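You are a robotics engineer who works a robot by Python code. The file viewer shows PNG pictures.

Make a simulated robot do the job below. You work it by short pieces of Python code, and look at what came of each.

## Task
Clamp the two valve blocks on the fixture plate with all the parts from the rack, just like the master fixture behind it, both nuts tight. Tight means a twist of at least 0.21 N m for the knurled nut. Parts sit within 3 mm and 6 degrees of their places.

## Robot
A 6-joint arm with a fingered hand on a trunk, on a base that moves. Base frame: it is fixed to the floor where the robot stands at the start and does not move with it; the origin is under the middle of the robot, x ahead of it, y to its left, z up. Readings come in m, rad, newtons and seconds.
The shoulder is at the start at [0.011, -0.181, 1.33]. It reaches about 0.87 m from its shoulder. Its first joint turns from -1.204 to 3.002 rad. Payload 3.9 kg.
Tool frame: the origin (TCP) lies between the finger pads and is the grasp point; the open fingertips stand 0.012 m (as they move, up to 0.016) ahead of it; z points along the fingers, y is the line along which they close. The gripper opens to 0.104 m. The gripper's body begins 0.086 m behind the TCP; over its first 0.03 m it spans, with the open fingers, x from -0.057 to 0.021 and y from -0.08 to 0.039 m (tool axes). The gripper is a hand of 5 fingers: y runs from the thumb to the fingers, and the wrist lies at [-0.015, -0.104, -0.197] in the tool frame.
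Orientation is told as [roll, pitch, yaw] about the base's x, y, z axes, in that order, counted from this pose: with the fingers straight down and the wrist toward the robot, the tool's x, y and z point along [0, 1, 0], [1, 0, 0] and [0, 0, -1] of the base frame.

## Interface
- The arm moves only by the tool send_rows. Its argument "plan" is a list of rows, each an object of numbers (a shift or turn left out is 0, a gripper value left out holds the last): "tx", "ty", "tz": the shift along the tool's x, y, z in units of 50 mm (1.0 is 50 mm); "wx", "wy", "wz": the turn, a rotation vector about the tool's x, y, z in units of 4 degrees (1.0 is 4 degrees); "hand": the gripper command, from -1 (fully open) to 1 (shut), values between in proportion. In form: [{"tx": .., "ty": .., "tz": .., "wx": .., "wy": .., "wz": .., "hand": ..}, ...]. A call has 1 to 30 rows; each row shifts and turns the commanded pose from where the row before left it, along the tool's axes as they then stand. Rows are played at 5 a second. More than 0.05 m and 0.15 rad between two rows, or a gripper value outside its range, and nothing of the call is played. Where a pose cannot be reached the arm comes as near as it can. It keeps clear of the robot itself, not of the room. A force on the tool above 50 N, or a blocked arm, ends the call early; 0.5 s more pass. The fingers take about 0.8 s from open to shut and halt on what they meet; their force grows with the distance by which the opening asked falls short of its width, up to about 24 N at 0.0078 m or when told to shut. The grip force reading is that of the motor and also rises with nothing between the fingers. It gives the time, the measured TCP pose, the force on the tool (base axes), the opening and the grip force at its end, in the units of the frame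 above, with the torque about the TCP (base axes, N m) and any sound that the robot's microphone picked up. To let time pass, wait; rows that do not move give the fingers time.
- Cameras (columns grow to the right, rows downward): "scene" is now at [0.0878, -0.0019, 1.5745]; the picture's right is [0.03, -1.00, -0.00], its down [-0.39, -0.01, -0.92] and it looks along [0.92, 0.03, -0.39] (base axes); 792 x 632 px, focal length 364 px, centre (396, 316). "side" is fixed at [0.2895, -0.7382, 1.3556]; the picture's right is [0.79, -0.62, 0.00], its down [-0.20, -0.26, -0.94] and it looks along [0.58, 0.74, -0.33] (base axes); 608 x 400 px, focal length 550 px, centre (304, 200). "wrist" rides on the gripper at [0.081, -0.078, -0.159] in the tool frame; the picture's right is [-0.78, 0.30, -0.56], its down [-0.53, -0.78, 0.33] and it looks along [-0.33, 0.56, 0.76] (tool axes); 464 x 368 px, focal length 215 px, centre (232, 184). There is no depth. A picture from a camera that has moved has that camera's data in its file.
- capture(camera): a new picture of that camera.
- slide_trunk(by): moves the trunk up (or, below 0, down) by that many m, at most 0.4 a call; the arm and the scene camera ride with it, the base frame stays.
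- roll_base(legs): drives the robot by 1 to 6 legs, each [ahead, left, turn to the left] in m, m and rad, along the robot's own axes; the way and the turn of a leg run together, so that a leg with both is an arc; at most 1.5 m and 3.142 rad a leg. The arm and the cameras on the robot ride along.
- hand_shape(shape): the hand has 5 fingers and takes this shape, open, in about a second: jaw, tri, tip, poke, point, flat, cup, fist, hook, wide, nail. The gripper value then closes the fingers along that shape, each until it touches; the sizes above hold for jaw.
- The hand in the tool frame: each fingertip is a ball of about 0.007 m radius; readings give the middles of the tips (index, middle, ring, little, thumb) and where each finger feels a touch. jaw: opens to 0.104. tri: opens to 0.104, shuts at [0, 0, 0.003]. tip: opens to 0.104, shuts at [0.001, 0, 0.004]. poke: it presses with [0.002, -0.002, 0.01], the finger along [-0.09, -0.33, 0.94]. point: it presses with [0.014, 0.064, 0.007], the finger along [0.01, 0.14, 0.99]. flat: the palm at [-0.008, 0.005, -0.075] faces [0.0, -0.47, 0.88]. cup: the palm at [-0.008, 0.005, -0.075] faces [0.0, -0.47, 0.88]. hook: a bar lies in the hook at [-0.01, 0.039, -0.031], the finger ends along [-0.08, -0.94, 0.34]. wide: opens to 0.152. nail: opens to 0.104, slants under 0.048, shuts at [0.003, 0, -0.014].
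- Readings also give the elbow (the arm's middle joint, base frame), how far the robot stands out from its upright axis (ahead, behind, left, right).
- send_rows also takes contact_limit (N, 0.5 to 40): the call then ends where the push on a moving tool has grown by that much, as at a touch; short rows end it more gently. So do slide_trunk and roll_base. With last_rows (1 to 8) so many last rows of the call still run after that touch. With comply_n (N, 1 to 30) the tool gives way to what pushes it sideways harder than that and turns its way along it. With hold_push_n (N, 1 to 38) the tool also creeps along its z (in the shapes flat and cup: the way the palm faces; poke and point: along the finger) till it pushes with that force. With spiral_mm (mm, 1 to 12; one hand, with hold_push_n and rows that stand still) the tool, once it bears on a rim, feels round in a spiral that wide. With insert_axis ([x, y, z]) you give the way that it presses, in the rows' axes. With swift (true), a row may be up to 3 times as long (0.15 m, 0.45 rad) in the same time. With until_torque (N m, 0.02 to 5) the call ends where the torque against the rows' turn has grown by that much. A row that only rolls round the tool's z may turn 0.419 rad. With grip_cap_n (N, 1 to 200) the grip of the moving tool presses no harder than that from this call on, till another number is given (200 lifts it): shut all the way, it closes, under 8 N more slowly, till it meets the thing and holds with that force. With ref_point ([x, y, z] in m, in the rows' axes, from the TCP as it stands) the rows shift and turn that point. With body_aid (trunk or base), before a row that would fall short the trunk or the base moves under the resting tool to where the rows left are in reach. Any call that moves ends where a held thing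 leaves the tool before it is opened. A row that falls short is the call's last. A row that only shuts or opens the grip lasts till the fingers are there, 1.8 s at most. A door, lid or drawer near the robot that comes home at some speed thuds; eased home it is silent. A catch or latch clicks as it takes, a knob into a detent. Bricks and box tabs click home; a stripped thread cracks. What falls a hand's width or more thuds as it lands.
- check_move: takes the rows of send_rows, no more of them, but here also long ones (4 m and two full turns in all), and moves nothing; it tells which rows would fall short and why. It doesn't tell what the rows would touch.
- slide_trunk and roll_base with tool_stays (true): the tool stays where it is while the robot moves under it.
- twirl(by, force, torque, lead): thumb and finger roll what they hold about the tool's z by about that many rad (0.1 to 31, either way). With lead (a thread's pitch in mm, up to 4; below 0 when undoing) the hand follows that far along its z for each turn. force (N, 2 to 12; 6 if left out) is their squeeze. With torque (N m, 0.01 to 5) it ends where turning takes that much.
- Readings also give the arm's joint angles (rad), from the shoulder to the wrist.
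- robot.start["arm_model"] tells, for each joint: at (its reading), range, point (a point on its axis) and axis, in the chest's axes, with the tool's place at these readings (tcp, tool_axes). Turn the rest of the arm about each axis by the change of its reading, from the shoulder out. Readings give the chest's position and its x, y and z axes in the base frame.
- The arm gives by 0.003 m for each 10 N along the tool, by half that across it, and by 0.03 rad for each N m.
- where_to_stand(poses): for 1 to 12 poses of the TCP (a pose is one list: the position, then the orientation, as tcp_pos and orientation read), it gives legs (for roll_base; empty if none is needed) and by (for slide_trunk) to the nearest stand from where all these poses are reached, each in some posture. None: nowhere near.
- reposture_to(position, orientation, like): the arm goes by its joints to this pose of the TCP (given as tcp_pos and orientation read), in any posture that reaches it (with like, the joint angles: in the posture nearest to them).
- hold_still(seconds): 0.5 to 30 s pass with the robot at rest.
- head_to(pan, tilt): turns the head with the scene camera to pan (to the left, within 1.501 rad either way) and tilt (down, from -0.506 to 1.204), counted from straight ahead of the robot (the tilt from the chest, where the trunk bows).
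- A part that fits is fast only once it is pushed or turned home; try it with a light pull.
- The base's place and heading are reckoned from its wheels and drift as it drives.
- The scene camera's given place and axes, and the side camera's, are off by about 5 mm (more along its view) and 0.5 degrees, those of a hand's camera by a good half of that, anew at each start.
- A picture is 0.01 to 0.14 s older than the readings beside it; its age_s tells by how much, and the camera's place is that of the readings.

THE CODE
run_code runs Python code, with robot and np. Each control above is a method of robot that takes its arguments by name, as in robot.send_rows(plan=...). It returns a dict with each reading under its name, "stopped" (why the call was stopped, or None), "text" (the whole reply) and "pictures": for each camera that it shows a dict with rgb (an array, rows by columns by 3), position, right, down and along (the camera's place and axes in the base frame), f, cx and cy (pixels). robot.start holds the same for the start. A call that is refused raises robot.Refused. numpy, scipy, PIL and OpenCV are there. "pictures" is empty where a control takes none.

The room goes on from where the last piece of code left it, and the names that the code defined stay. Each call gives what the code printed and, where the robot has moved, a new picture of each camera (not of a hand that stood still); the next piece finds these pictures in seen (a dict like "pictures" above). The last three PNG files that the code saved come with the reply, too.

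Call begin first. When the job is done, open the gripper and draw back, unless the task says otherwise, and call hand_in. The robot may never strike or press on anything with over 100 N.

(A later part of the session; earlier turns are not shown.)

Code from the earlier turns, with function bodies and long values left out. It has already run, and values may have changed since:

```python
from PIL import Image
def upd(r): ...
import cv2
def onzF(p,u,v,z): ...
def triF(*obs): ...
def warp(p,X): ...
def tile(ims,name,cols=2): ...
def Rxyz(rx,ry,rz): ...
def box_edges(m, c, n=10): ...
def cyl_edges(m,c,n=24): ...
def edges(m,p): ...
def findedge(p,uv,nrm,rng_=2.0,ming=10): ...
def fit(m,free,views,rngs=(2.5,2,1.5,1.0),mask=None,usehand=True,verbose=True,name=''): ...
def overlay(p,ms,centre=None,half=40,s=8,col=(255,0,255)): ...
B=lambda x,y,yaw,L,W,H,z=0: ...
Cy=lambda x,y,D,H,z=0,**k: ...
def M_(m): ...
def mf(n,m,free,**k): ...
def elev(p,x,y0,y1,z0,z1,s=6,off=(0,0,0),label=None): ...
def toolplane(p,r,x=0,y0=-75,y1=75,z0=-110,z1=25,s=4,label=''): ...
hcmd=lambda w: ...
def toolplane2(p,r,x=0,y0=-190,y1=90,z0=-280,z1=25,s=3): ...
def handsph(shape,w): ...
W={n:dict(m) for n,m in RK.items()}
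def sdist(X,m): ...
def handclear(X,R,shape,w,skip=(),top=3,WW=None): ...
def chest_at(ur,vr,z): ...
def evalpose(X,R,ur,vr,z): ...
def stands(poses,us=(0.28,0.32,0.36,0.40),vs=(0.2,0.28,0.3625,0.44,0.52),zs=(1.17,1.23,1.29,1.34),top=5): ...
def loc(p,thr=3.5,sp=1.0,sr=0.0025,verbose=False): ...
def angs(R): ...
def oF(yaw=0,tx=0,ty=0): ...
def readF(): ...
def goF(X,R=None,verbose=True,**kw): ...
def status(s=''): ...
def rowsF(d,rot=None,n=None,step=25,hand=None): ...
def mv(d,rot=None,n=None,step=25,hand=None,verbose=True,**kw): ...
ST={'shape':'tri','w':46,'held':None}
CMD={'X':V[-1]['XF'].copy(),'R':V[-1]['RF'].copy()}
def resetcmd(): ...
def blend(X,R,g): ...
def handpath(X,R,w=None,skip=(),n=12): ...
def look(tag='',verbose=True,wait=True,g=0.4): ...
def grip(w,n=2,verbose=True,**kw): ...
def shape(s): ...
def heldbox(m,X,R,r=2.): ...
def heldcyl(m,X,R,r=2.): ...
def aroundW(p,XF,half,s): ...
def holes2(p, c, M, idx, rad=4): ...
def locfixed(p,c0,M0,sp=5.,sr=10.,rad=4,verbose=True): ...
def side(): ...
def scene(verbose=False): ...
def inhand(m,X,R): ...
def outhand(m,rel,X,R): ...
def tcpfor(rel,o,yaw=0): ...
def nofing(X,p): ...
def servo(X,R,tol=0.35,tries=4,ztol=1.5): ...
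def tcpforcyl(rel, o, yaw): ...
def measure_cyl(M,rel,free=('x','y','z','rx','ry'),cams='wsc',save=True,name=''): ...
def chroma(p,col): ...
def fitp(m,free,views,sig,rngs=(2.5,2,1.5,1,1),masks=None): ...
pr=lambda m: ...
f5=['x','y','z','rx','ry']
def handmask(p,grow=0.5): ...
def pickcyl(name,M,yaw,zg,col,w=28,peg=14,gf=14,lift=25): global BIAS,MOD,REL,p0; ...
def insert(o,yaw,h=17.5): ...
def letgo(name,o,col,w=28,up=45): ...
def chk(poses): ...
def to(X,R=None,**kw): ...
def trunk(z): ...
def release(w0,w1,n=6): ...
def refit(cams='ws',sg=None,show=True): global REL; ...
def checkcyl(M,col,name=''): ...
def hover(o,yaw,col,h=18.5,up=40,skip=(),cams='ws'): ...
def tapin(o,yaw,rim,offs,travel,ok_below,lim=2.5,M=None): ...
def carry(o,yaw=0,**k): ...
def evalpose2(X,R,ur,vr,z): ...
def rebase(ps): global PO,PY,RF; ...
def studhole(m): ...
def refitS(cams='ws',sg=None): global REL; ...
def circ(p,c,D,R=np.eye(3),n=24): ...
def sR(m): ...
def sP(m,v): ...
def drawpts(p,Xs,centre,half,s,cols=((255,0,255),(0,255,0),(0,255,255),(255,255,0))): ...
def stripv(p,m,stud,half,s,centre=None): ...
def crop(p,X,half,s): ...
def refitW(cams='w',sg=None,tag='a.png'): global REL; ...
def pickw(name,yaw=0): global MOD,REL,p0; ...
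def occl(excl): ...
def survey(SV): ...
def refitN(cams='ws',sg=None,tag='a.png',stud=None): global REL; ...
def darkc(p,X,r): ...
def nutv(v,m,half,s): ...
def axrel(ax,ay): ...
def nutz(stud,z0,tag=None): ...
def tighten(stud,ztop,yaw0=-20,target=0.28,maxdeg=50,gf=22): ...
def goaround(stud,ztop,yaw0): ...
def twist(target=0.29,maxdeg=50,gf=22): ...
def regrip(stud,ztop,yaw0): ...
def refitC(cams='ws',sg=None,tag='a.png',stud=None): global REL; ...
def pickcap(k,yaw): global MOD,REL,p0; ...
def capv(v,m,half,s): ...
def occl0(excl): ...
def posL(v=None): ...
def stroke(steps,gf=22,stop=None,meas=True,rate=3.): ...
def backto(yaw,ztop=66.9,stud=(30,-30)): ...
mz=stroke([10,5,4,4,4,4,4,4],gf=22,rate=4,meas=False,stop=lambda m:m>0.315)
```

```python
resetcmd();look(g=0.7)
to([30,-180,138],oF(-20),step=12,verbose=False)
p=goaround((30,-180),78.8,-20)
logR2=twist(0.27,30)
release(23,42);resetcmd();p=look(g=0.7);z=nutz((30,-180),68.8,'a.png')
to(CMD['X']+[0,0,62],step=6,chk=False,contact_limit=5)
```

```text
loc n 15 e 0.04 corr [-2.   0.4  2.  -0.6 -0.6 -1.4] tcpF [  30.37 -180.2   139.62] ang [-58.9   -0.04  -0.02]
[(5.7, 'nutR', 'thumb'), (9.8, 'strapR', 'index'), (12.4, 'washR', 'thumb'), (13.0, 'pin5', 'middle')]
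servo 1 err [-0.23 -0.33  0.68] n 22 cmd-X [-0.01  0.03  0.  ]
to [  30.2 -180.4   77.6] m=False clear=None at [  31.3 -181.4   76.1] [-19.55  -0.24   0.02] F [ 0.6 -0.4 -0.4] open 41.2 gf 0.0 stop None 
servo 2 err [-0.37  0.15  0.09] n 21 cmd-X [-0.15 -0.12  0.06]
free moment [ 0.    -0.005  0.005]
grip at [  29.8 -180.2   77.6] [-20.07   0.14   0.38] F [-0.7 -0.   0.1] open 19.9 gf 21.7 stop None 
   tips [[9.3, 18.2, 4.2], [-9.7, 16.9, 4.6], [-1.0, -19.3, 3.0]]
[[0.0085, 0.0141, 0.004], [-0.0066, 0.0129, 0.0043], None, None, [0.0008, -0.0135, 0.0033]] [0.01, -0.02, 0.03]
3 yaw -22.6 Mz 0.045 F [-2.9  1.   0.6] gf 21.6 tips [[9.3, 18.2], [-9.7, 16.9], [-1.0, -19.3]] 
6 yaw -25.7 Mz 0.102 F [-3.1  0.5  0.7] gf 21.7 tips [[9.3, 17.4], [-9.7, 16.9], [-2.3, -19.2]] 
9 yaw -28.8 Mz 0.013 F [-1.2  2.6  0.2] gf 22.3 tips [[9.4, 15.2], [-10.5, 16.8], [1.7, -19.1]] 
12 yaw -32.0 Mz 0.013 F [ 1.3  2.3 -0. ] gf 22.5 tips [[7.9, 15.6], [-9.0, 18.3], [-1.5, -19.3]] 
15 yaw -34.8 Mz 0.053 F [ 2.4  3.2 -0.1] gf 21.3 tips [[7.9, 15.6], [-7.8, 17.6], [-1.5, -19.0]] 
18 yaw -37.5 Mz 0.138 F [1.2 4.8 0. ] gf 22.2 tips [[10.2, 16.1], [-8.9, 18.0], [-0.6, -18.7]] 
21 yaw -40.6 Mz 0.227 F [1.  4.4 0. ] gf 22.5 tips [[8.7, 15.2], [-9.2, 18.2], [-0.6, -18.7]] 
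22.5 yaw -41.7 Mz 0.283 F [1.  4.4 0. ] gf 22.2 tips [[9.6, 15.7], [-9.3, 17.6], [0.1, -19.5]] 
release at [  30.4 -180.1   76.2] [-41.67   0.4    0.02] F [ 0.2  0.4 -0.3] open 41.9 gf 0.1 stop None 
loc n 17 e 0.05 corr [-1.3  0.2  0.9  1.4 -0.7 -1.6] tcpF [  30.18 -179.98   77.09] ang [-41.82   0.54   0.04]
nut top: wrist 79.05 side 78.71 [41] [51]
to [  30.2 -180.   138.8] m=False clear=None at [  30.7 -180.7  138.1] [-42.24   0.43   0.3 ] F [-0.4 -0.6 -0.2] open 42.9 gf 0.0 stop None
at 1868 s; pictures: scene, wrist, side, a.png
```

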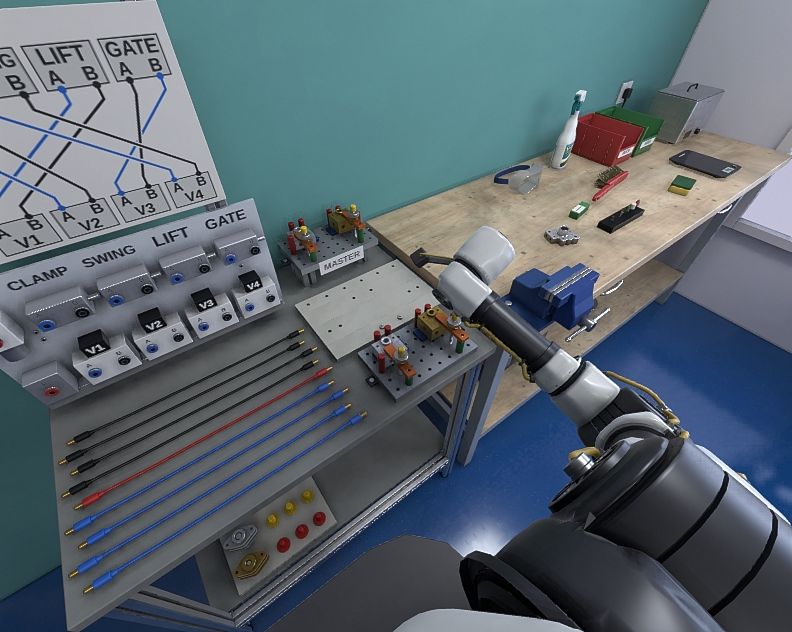

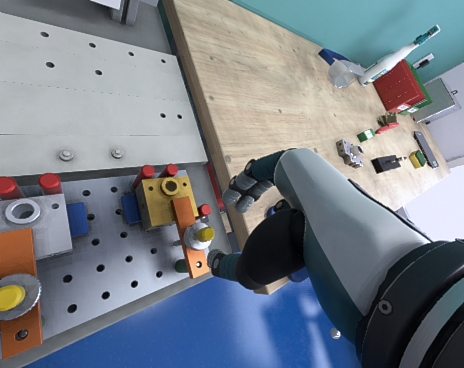

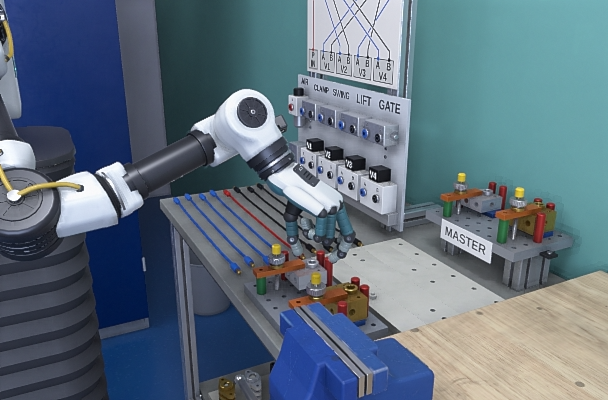

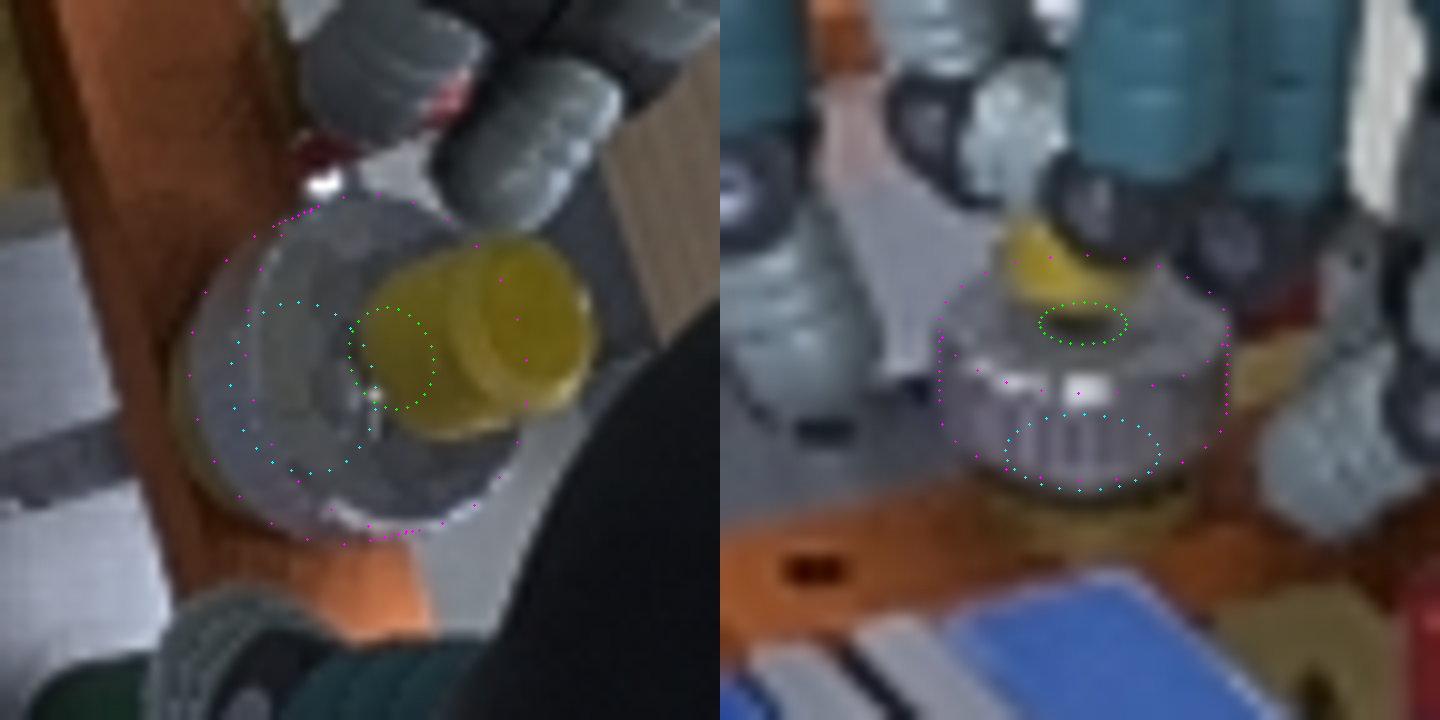

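```python
SV3=[]
W['alu'].update(x=84,y=-38.1,yaw=-0.4);W['strapL'].update(x=35,y=-30.3,yaw=-91.6);W['brass'].update(y=-171.8,yaw=-1.4)
for X,yaw in [((20,-170,142),-25),((90,-215,142),-60),((40,-150,142),-88),((0,-80,135),-85),((120,-60,132),-45),((130,-150,135),-30),((170,-100,125),0),((150,-10,125),0)]:
    try:
        to(X,oF(yaw),step=15,verbose=False);SV3.append(look(verbose=False))
    except Exception as e: print(X,yaw,str(e)[:200])
print([v['n'] for v in SV3])
S3=survey(SV3)
for k in ('padL','padR'):
    m=fitp(W[k],['x','y','z','yaw'],SV3,dict(x=2,y=2,z=1,yaw=2),masks=occl([k]),rngs=(2.5,1.5,1));print(k,pr(m))
for k,H in (('gL',36),('gR',48)):
    m=fitp(Cy(W[k]['x'],W[k]['y'],17.1,H,0,silonly=1),f5,SV3,dict(x=2,y=2,z=1,rx=2,ry=2),masks=occl([k]),rngs=(2.5,1.5,1));print(k,pr(m))
ps=side()
for k,z in (('capL',73),('capR',85)):
    m=fitp(Cy(W[k]['x'],W[k]['y'],14.5,12.5,z,silonly=1),f5,SV3[:6]+[ps],dict(x=2,y=2,z=2,rx=3,ry=3),masks=occl([k,'studL','studR']),rngs=(2.5,1.5,1));print(k,pr(m))
tile([crop(ps,[60,-110,50],75,5),crop(ps,[480,-105,125],62,6)[:0+744][:744] if False else cv2.resize(crop(ps,[480,-105,125],62,6),(750,750))],'a.png',2)
Image.fromarray(crop(SV3[0],[60,-105,40],125,5)).save('b.png')
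```

```text
[22, 11, 11, 11, 23, 27, 22, 8]
alu {'x': 84.25, 'y': -38.43, 'z': 10.36, 'yaw': -0.52, 'H': 26.0, '_n': [61, 29, 68, 47, 56, 34, 35, 50]}
brass {'x': 84.33, 'y': -171.88, 'z': 10.18, 'yaw': -1.42, 'H': 38.0, '_n': [70, 74, 67, 60, 33, 45, 52, 54]}
strapL {'x': 35.13, 'y': -30.18, 'z': 35.57, 'yaw': -91.6, 'rx': 0.29, 'ry': -0.56, 'H': 10.0, '_n': [80, 66, 58, 60, 47, 54, 35]}
strapR {'x': 34.31, 'y': -180.13, 'z': 47.71, 'yaw': -90.44, 'rx': -0.4, 'ry': -0.94, 'H': 10.0, '_n': [83, 81, 82, 46, 30, 54, 44, 22]}
pin0 {'x': 119.83, 'y': -30.53, 'z': 55.21, 'D': 14.2, 'H': 0.1, '_n': [21, 22, 22, 21, 20, 22, 24]}
pin1 {'x': 120.19, 'y': -60.64, 'z': 54.67, 'D': 14.2, 'H': 0.1, '_n': [22, 13, 21, 24, 23, 22, 22, 16]}
pin2 {'x': 60.62, 'y': -0.55, 'z': 53.54, 'D': 14.2, 'H': 0.1, '_n': [9, 22, 20, 8, 15, 22]}
pin3 {'x': 120.42, 'y': -151.04, 'z': 55.11, 'D': 14.2, 'H': 0.1, '_n': [20, 24, 24, 23, 19, 22, 22, 24]}
pin4 {'x': 119.48, 'y': -180.74, 'z': 55.04, 'D': 14.2, 'H': 0.1, '_n': [23, 23, 24, 24, 24, 15, 24, 23]}
pin5 {'x': 59.49, 'y': -209.3, 'z': 57.21, 'D': 14.2, 'H': 0.1, '_n': [24, 23, 24, 24, 24]}
padL {'x': 89.79, 'y': -45.65, 'z': -1.74, 'yaw': -0.65, 'H': 10.0, '_n': [22, 33, 24, 51, 44, 13, 13, 43]}
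padR {'x': 89.77, 'y': -165.77, 'z': -0.55, 'yaw': 0.82, 'H': 10.0, '_n': [25, 42, 41, 44, 22, 43, 42, 43]}
gL {'x': -0.17, 'y': -29.16, 'z': 0.78, 'rx': 0.51, 'ry': 0.01, 'D': 17.1, 'H': 36.0, '_n': [2, 1, 3, 13]}
gR {'x': -0.27, 'y': -179.55, 'z': 0.71, 'rx': 0.03, 'ry': -0.02, 'D': 17.1, 'H': 48.0, '_n': [19, 14, 18, 23, 23, 21]}
capL {'x': 30.07, 'y': -30.23, 'z': 73.1, 'rx': -0.38, 'ry': -1.12, 'D': 14.5, 'H': 12.5, '_n': [40, 9, 40, 40, 40]}
capR {'x': 29.57, 'y': -179.9, 'z': 85.69, 'rx': 3.13, 'ry': -1.49, 'D': 14.5, 'H': 12.5, '_n': [40, 40, 40, 39, 14, 39, 40]}
at 1887 s; pictures: scene, wrist, side, a.png, b.png
```

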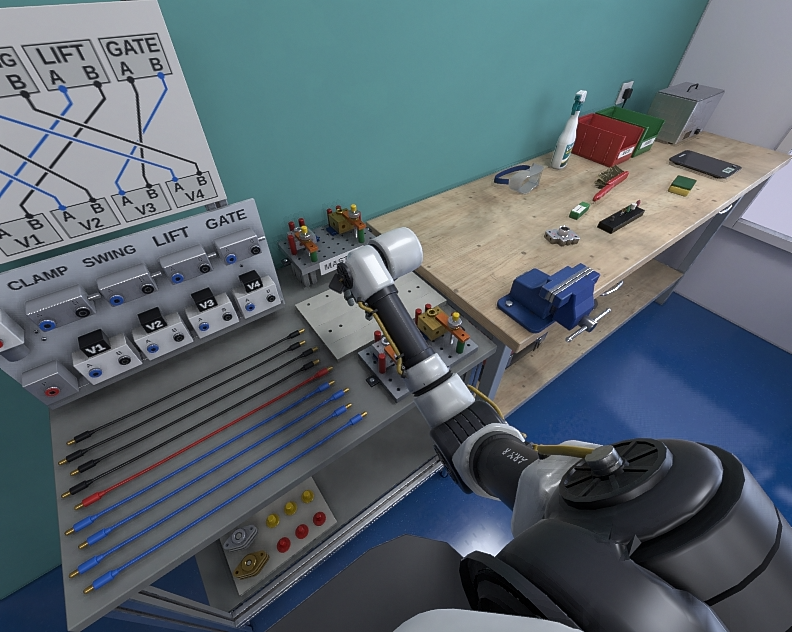

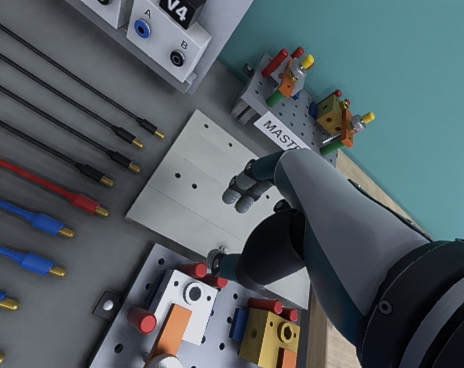

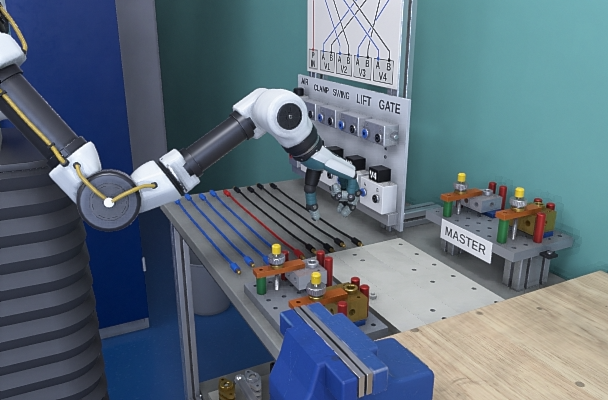

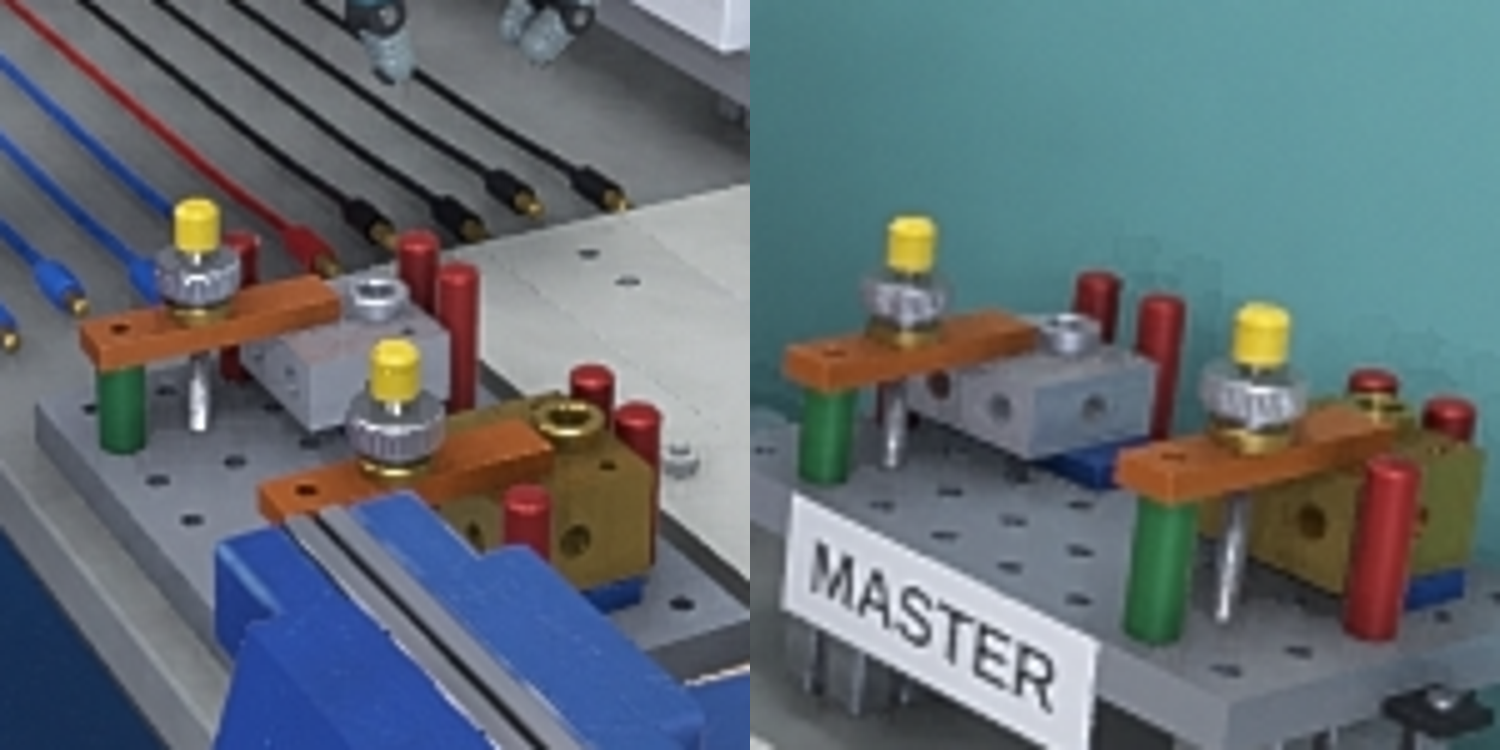

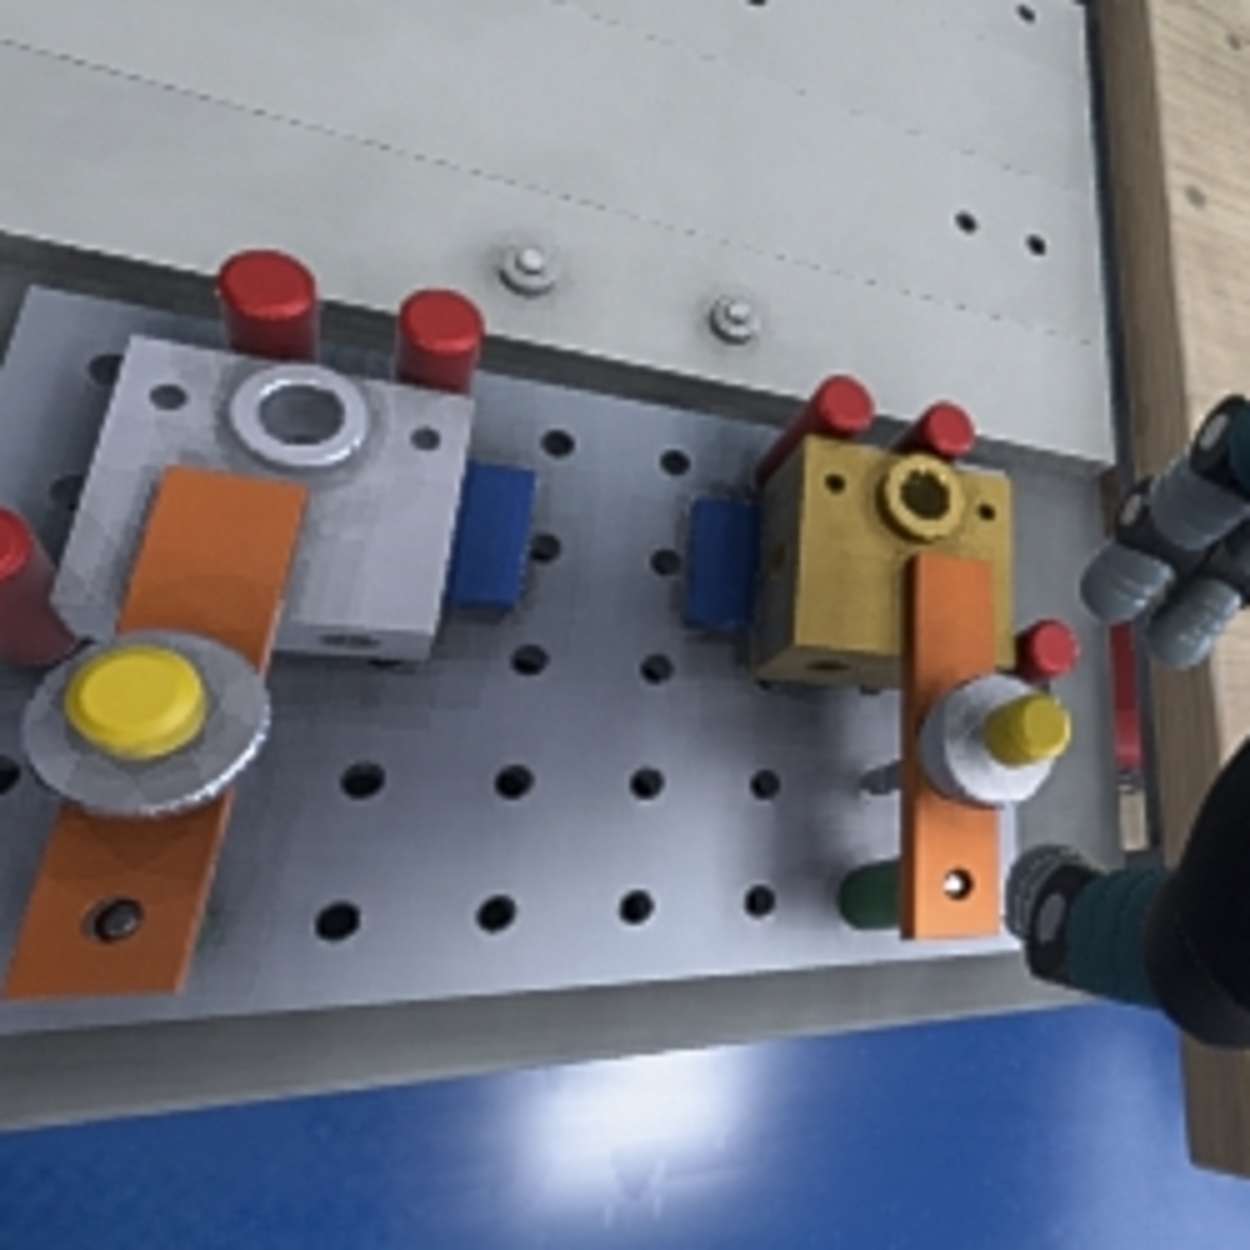

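```python
ims=[]
for k in ['pin%d'%i for i in range(6)]:
    base=Cy(W[k]['x'],W[k]['y'],14.2,0.1,55,nobot=1)
    m=fitp(base,['x','y','z'],SV3+[ps]*3,dict(x=2,y=2,z=2),masks=occl([k]),rngs=(2.5,1.5,1))
    m2=fitp(base,['z'],[ps],dict(z=2),masks=occl([k]),rngs=(2.5,1.5,1)) if k!='pin2' else dict(z=np.nan)
    print(k,pr(m),'side-only z %.2f'%m2['z'])
    ims.append(overlay(ps,[base],half=12,s=19))
tile(ims,'a.png',3)
```

```text
pin0 {'x': 119.88, 'y': -30.54, 'z': 54.77, 'D': 14.2, 'H': 0.1, '_n': [22, 23, 22, 21, 21, 22, 23, 24, 24, 24]} side-only z 54.26
pin1 {'x': 120.11, 'y': -60.62, 'z': 54.88, 'D': 14.2, 'H': 0.1, '_n': [21, 13, 22, 24, 24, 21, 23, 16, 23, 23, 23]} side-only z 54.79
pin2 {'x': 60.64, 'y': -0.65, 'z': 54.92, 'D': 14.2, 'H': 0.1, '_n': [10, 21, 20, 8, 18, 22, 17, 17, 17]} side-only z nan
pin3 {'x': 120.43, 'y': -151.06, 'z': 55.09, 'D': 14.2, 'H': 0.1, '_n': [21, 23, 24, 23, 19, 23, 21, 24, 23, 23, 23]} side-only z 54.62
pin4 {'x': 119.53, 'y': -180.83, 'z': 54.94, 'D': 14.2, 'H': 0.1, '_n': [23, 23, 24, 24, 24, 15, 24, 23, 22, 22, 22]} side-only z 54.35
pin5 {'x': 59.4, 'y': -210.8, 'z': 55.64, 'D': 14.2, 'H': 0.1, '_n': [24, 19, 23, 24, 24, 23, 23, 23]} side-only z 55.29
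at 1887 s; pictures: a.png
```

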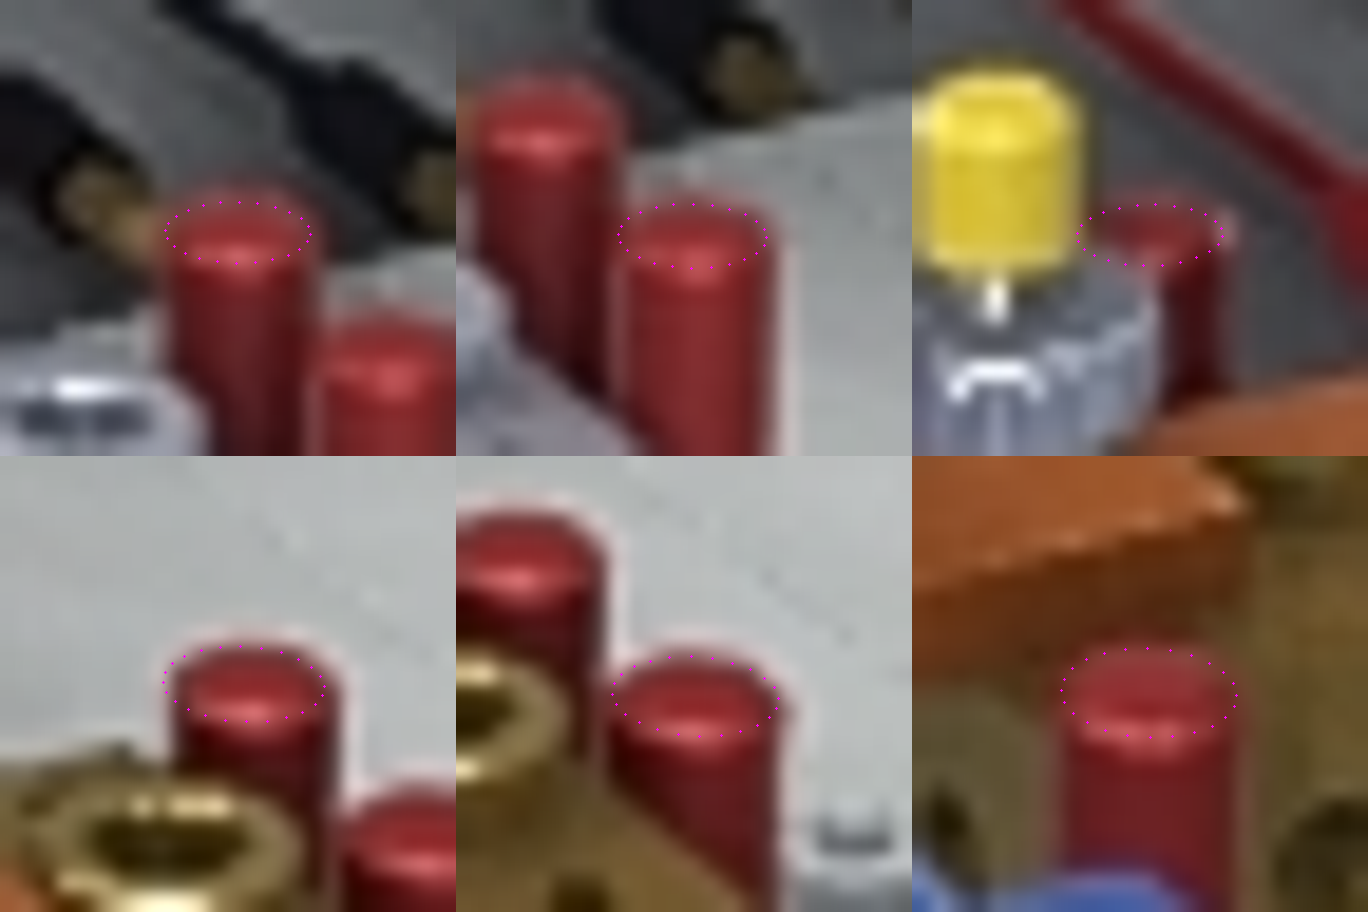

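```python
to([170,-20,190],oF(0),step=20,verbose=False)
done=False
for X in ([150,40,270],[170,20,260],[190,-20,250],[190,-20,220]):
    try:
        to(X,oF(0),step=20);done=True;break
    except Exception as e: print(X,str(e)[:150])
r=upd(robot.send_rows(plan=[{'hand':-1.0},{},{},{}]));ST['w']=104
r=upd(robot.hold_still(seconds=2));status();print(r.get('touch'))
```

```text
to [150.  40. 270.] m=0.15 clear=(132.1, 'pin0', 'thumb') at [149.5  40.1 271.4] [ 0.21 -0.29 -0.  ] F [ 0.7 -0.3  0. ] open 42.9 gf 0.0 stop None 
 at [149.4  38.9 270.3] [ 0.21 -0.17  0.11] F [-0.1 -0.   0.1] open 96.4 gf 0.0 stop None 
None
at 1898 s; pictures: scene, wrist, side
```

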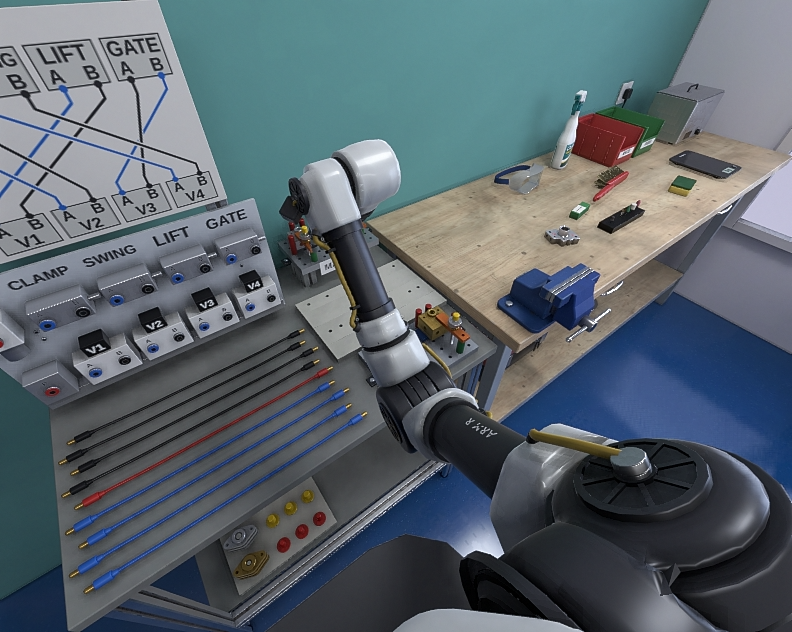

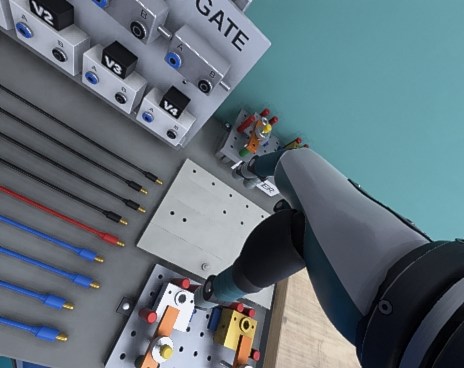

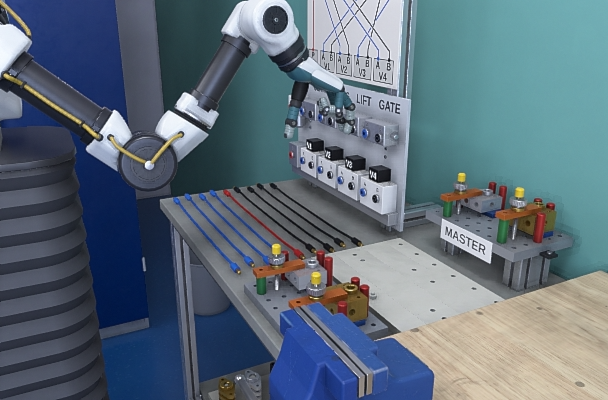

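Request:
hand_in()

```text
Handed in.
```

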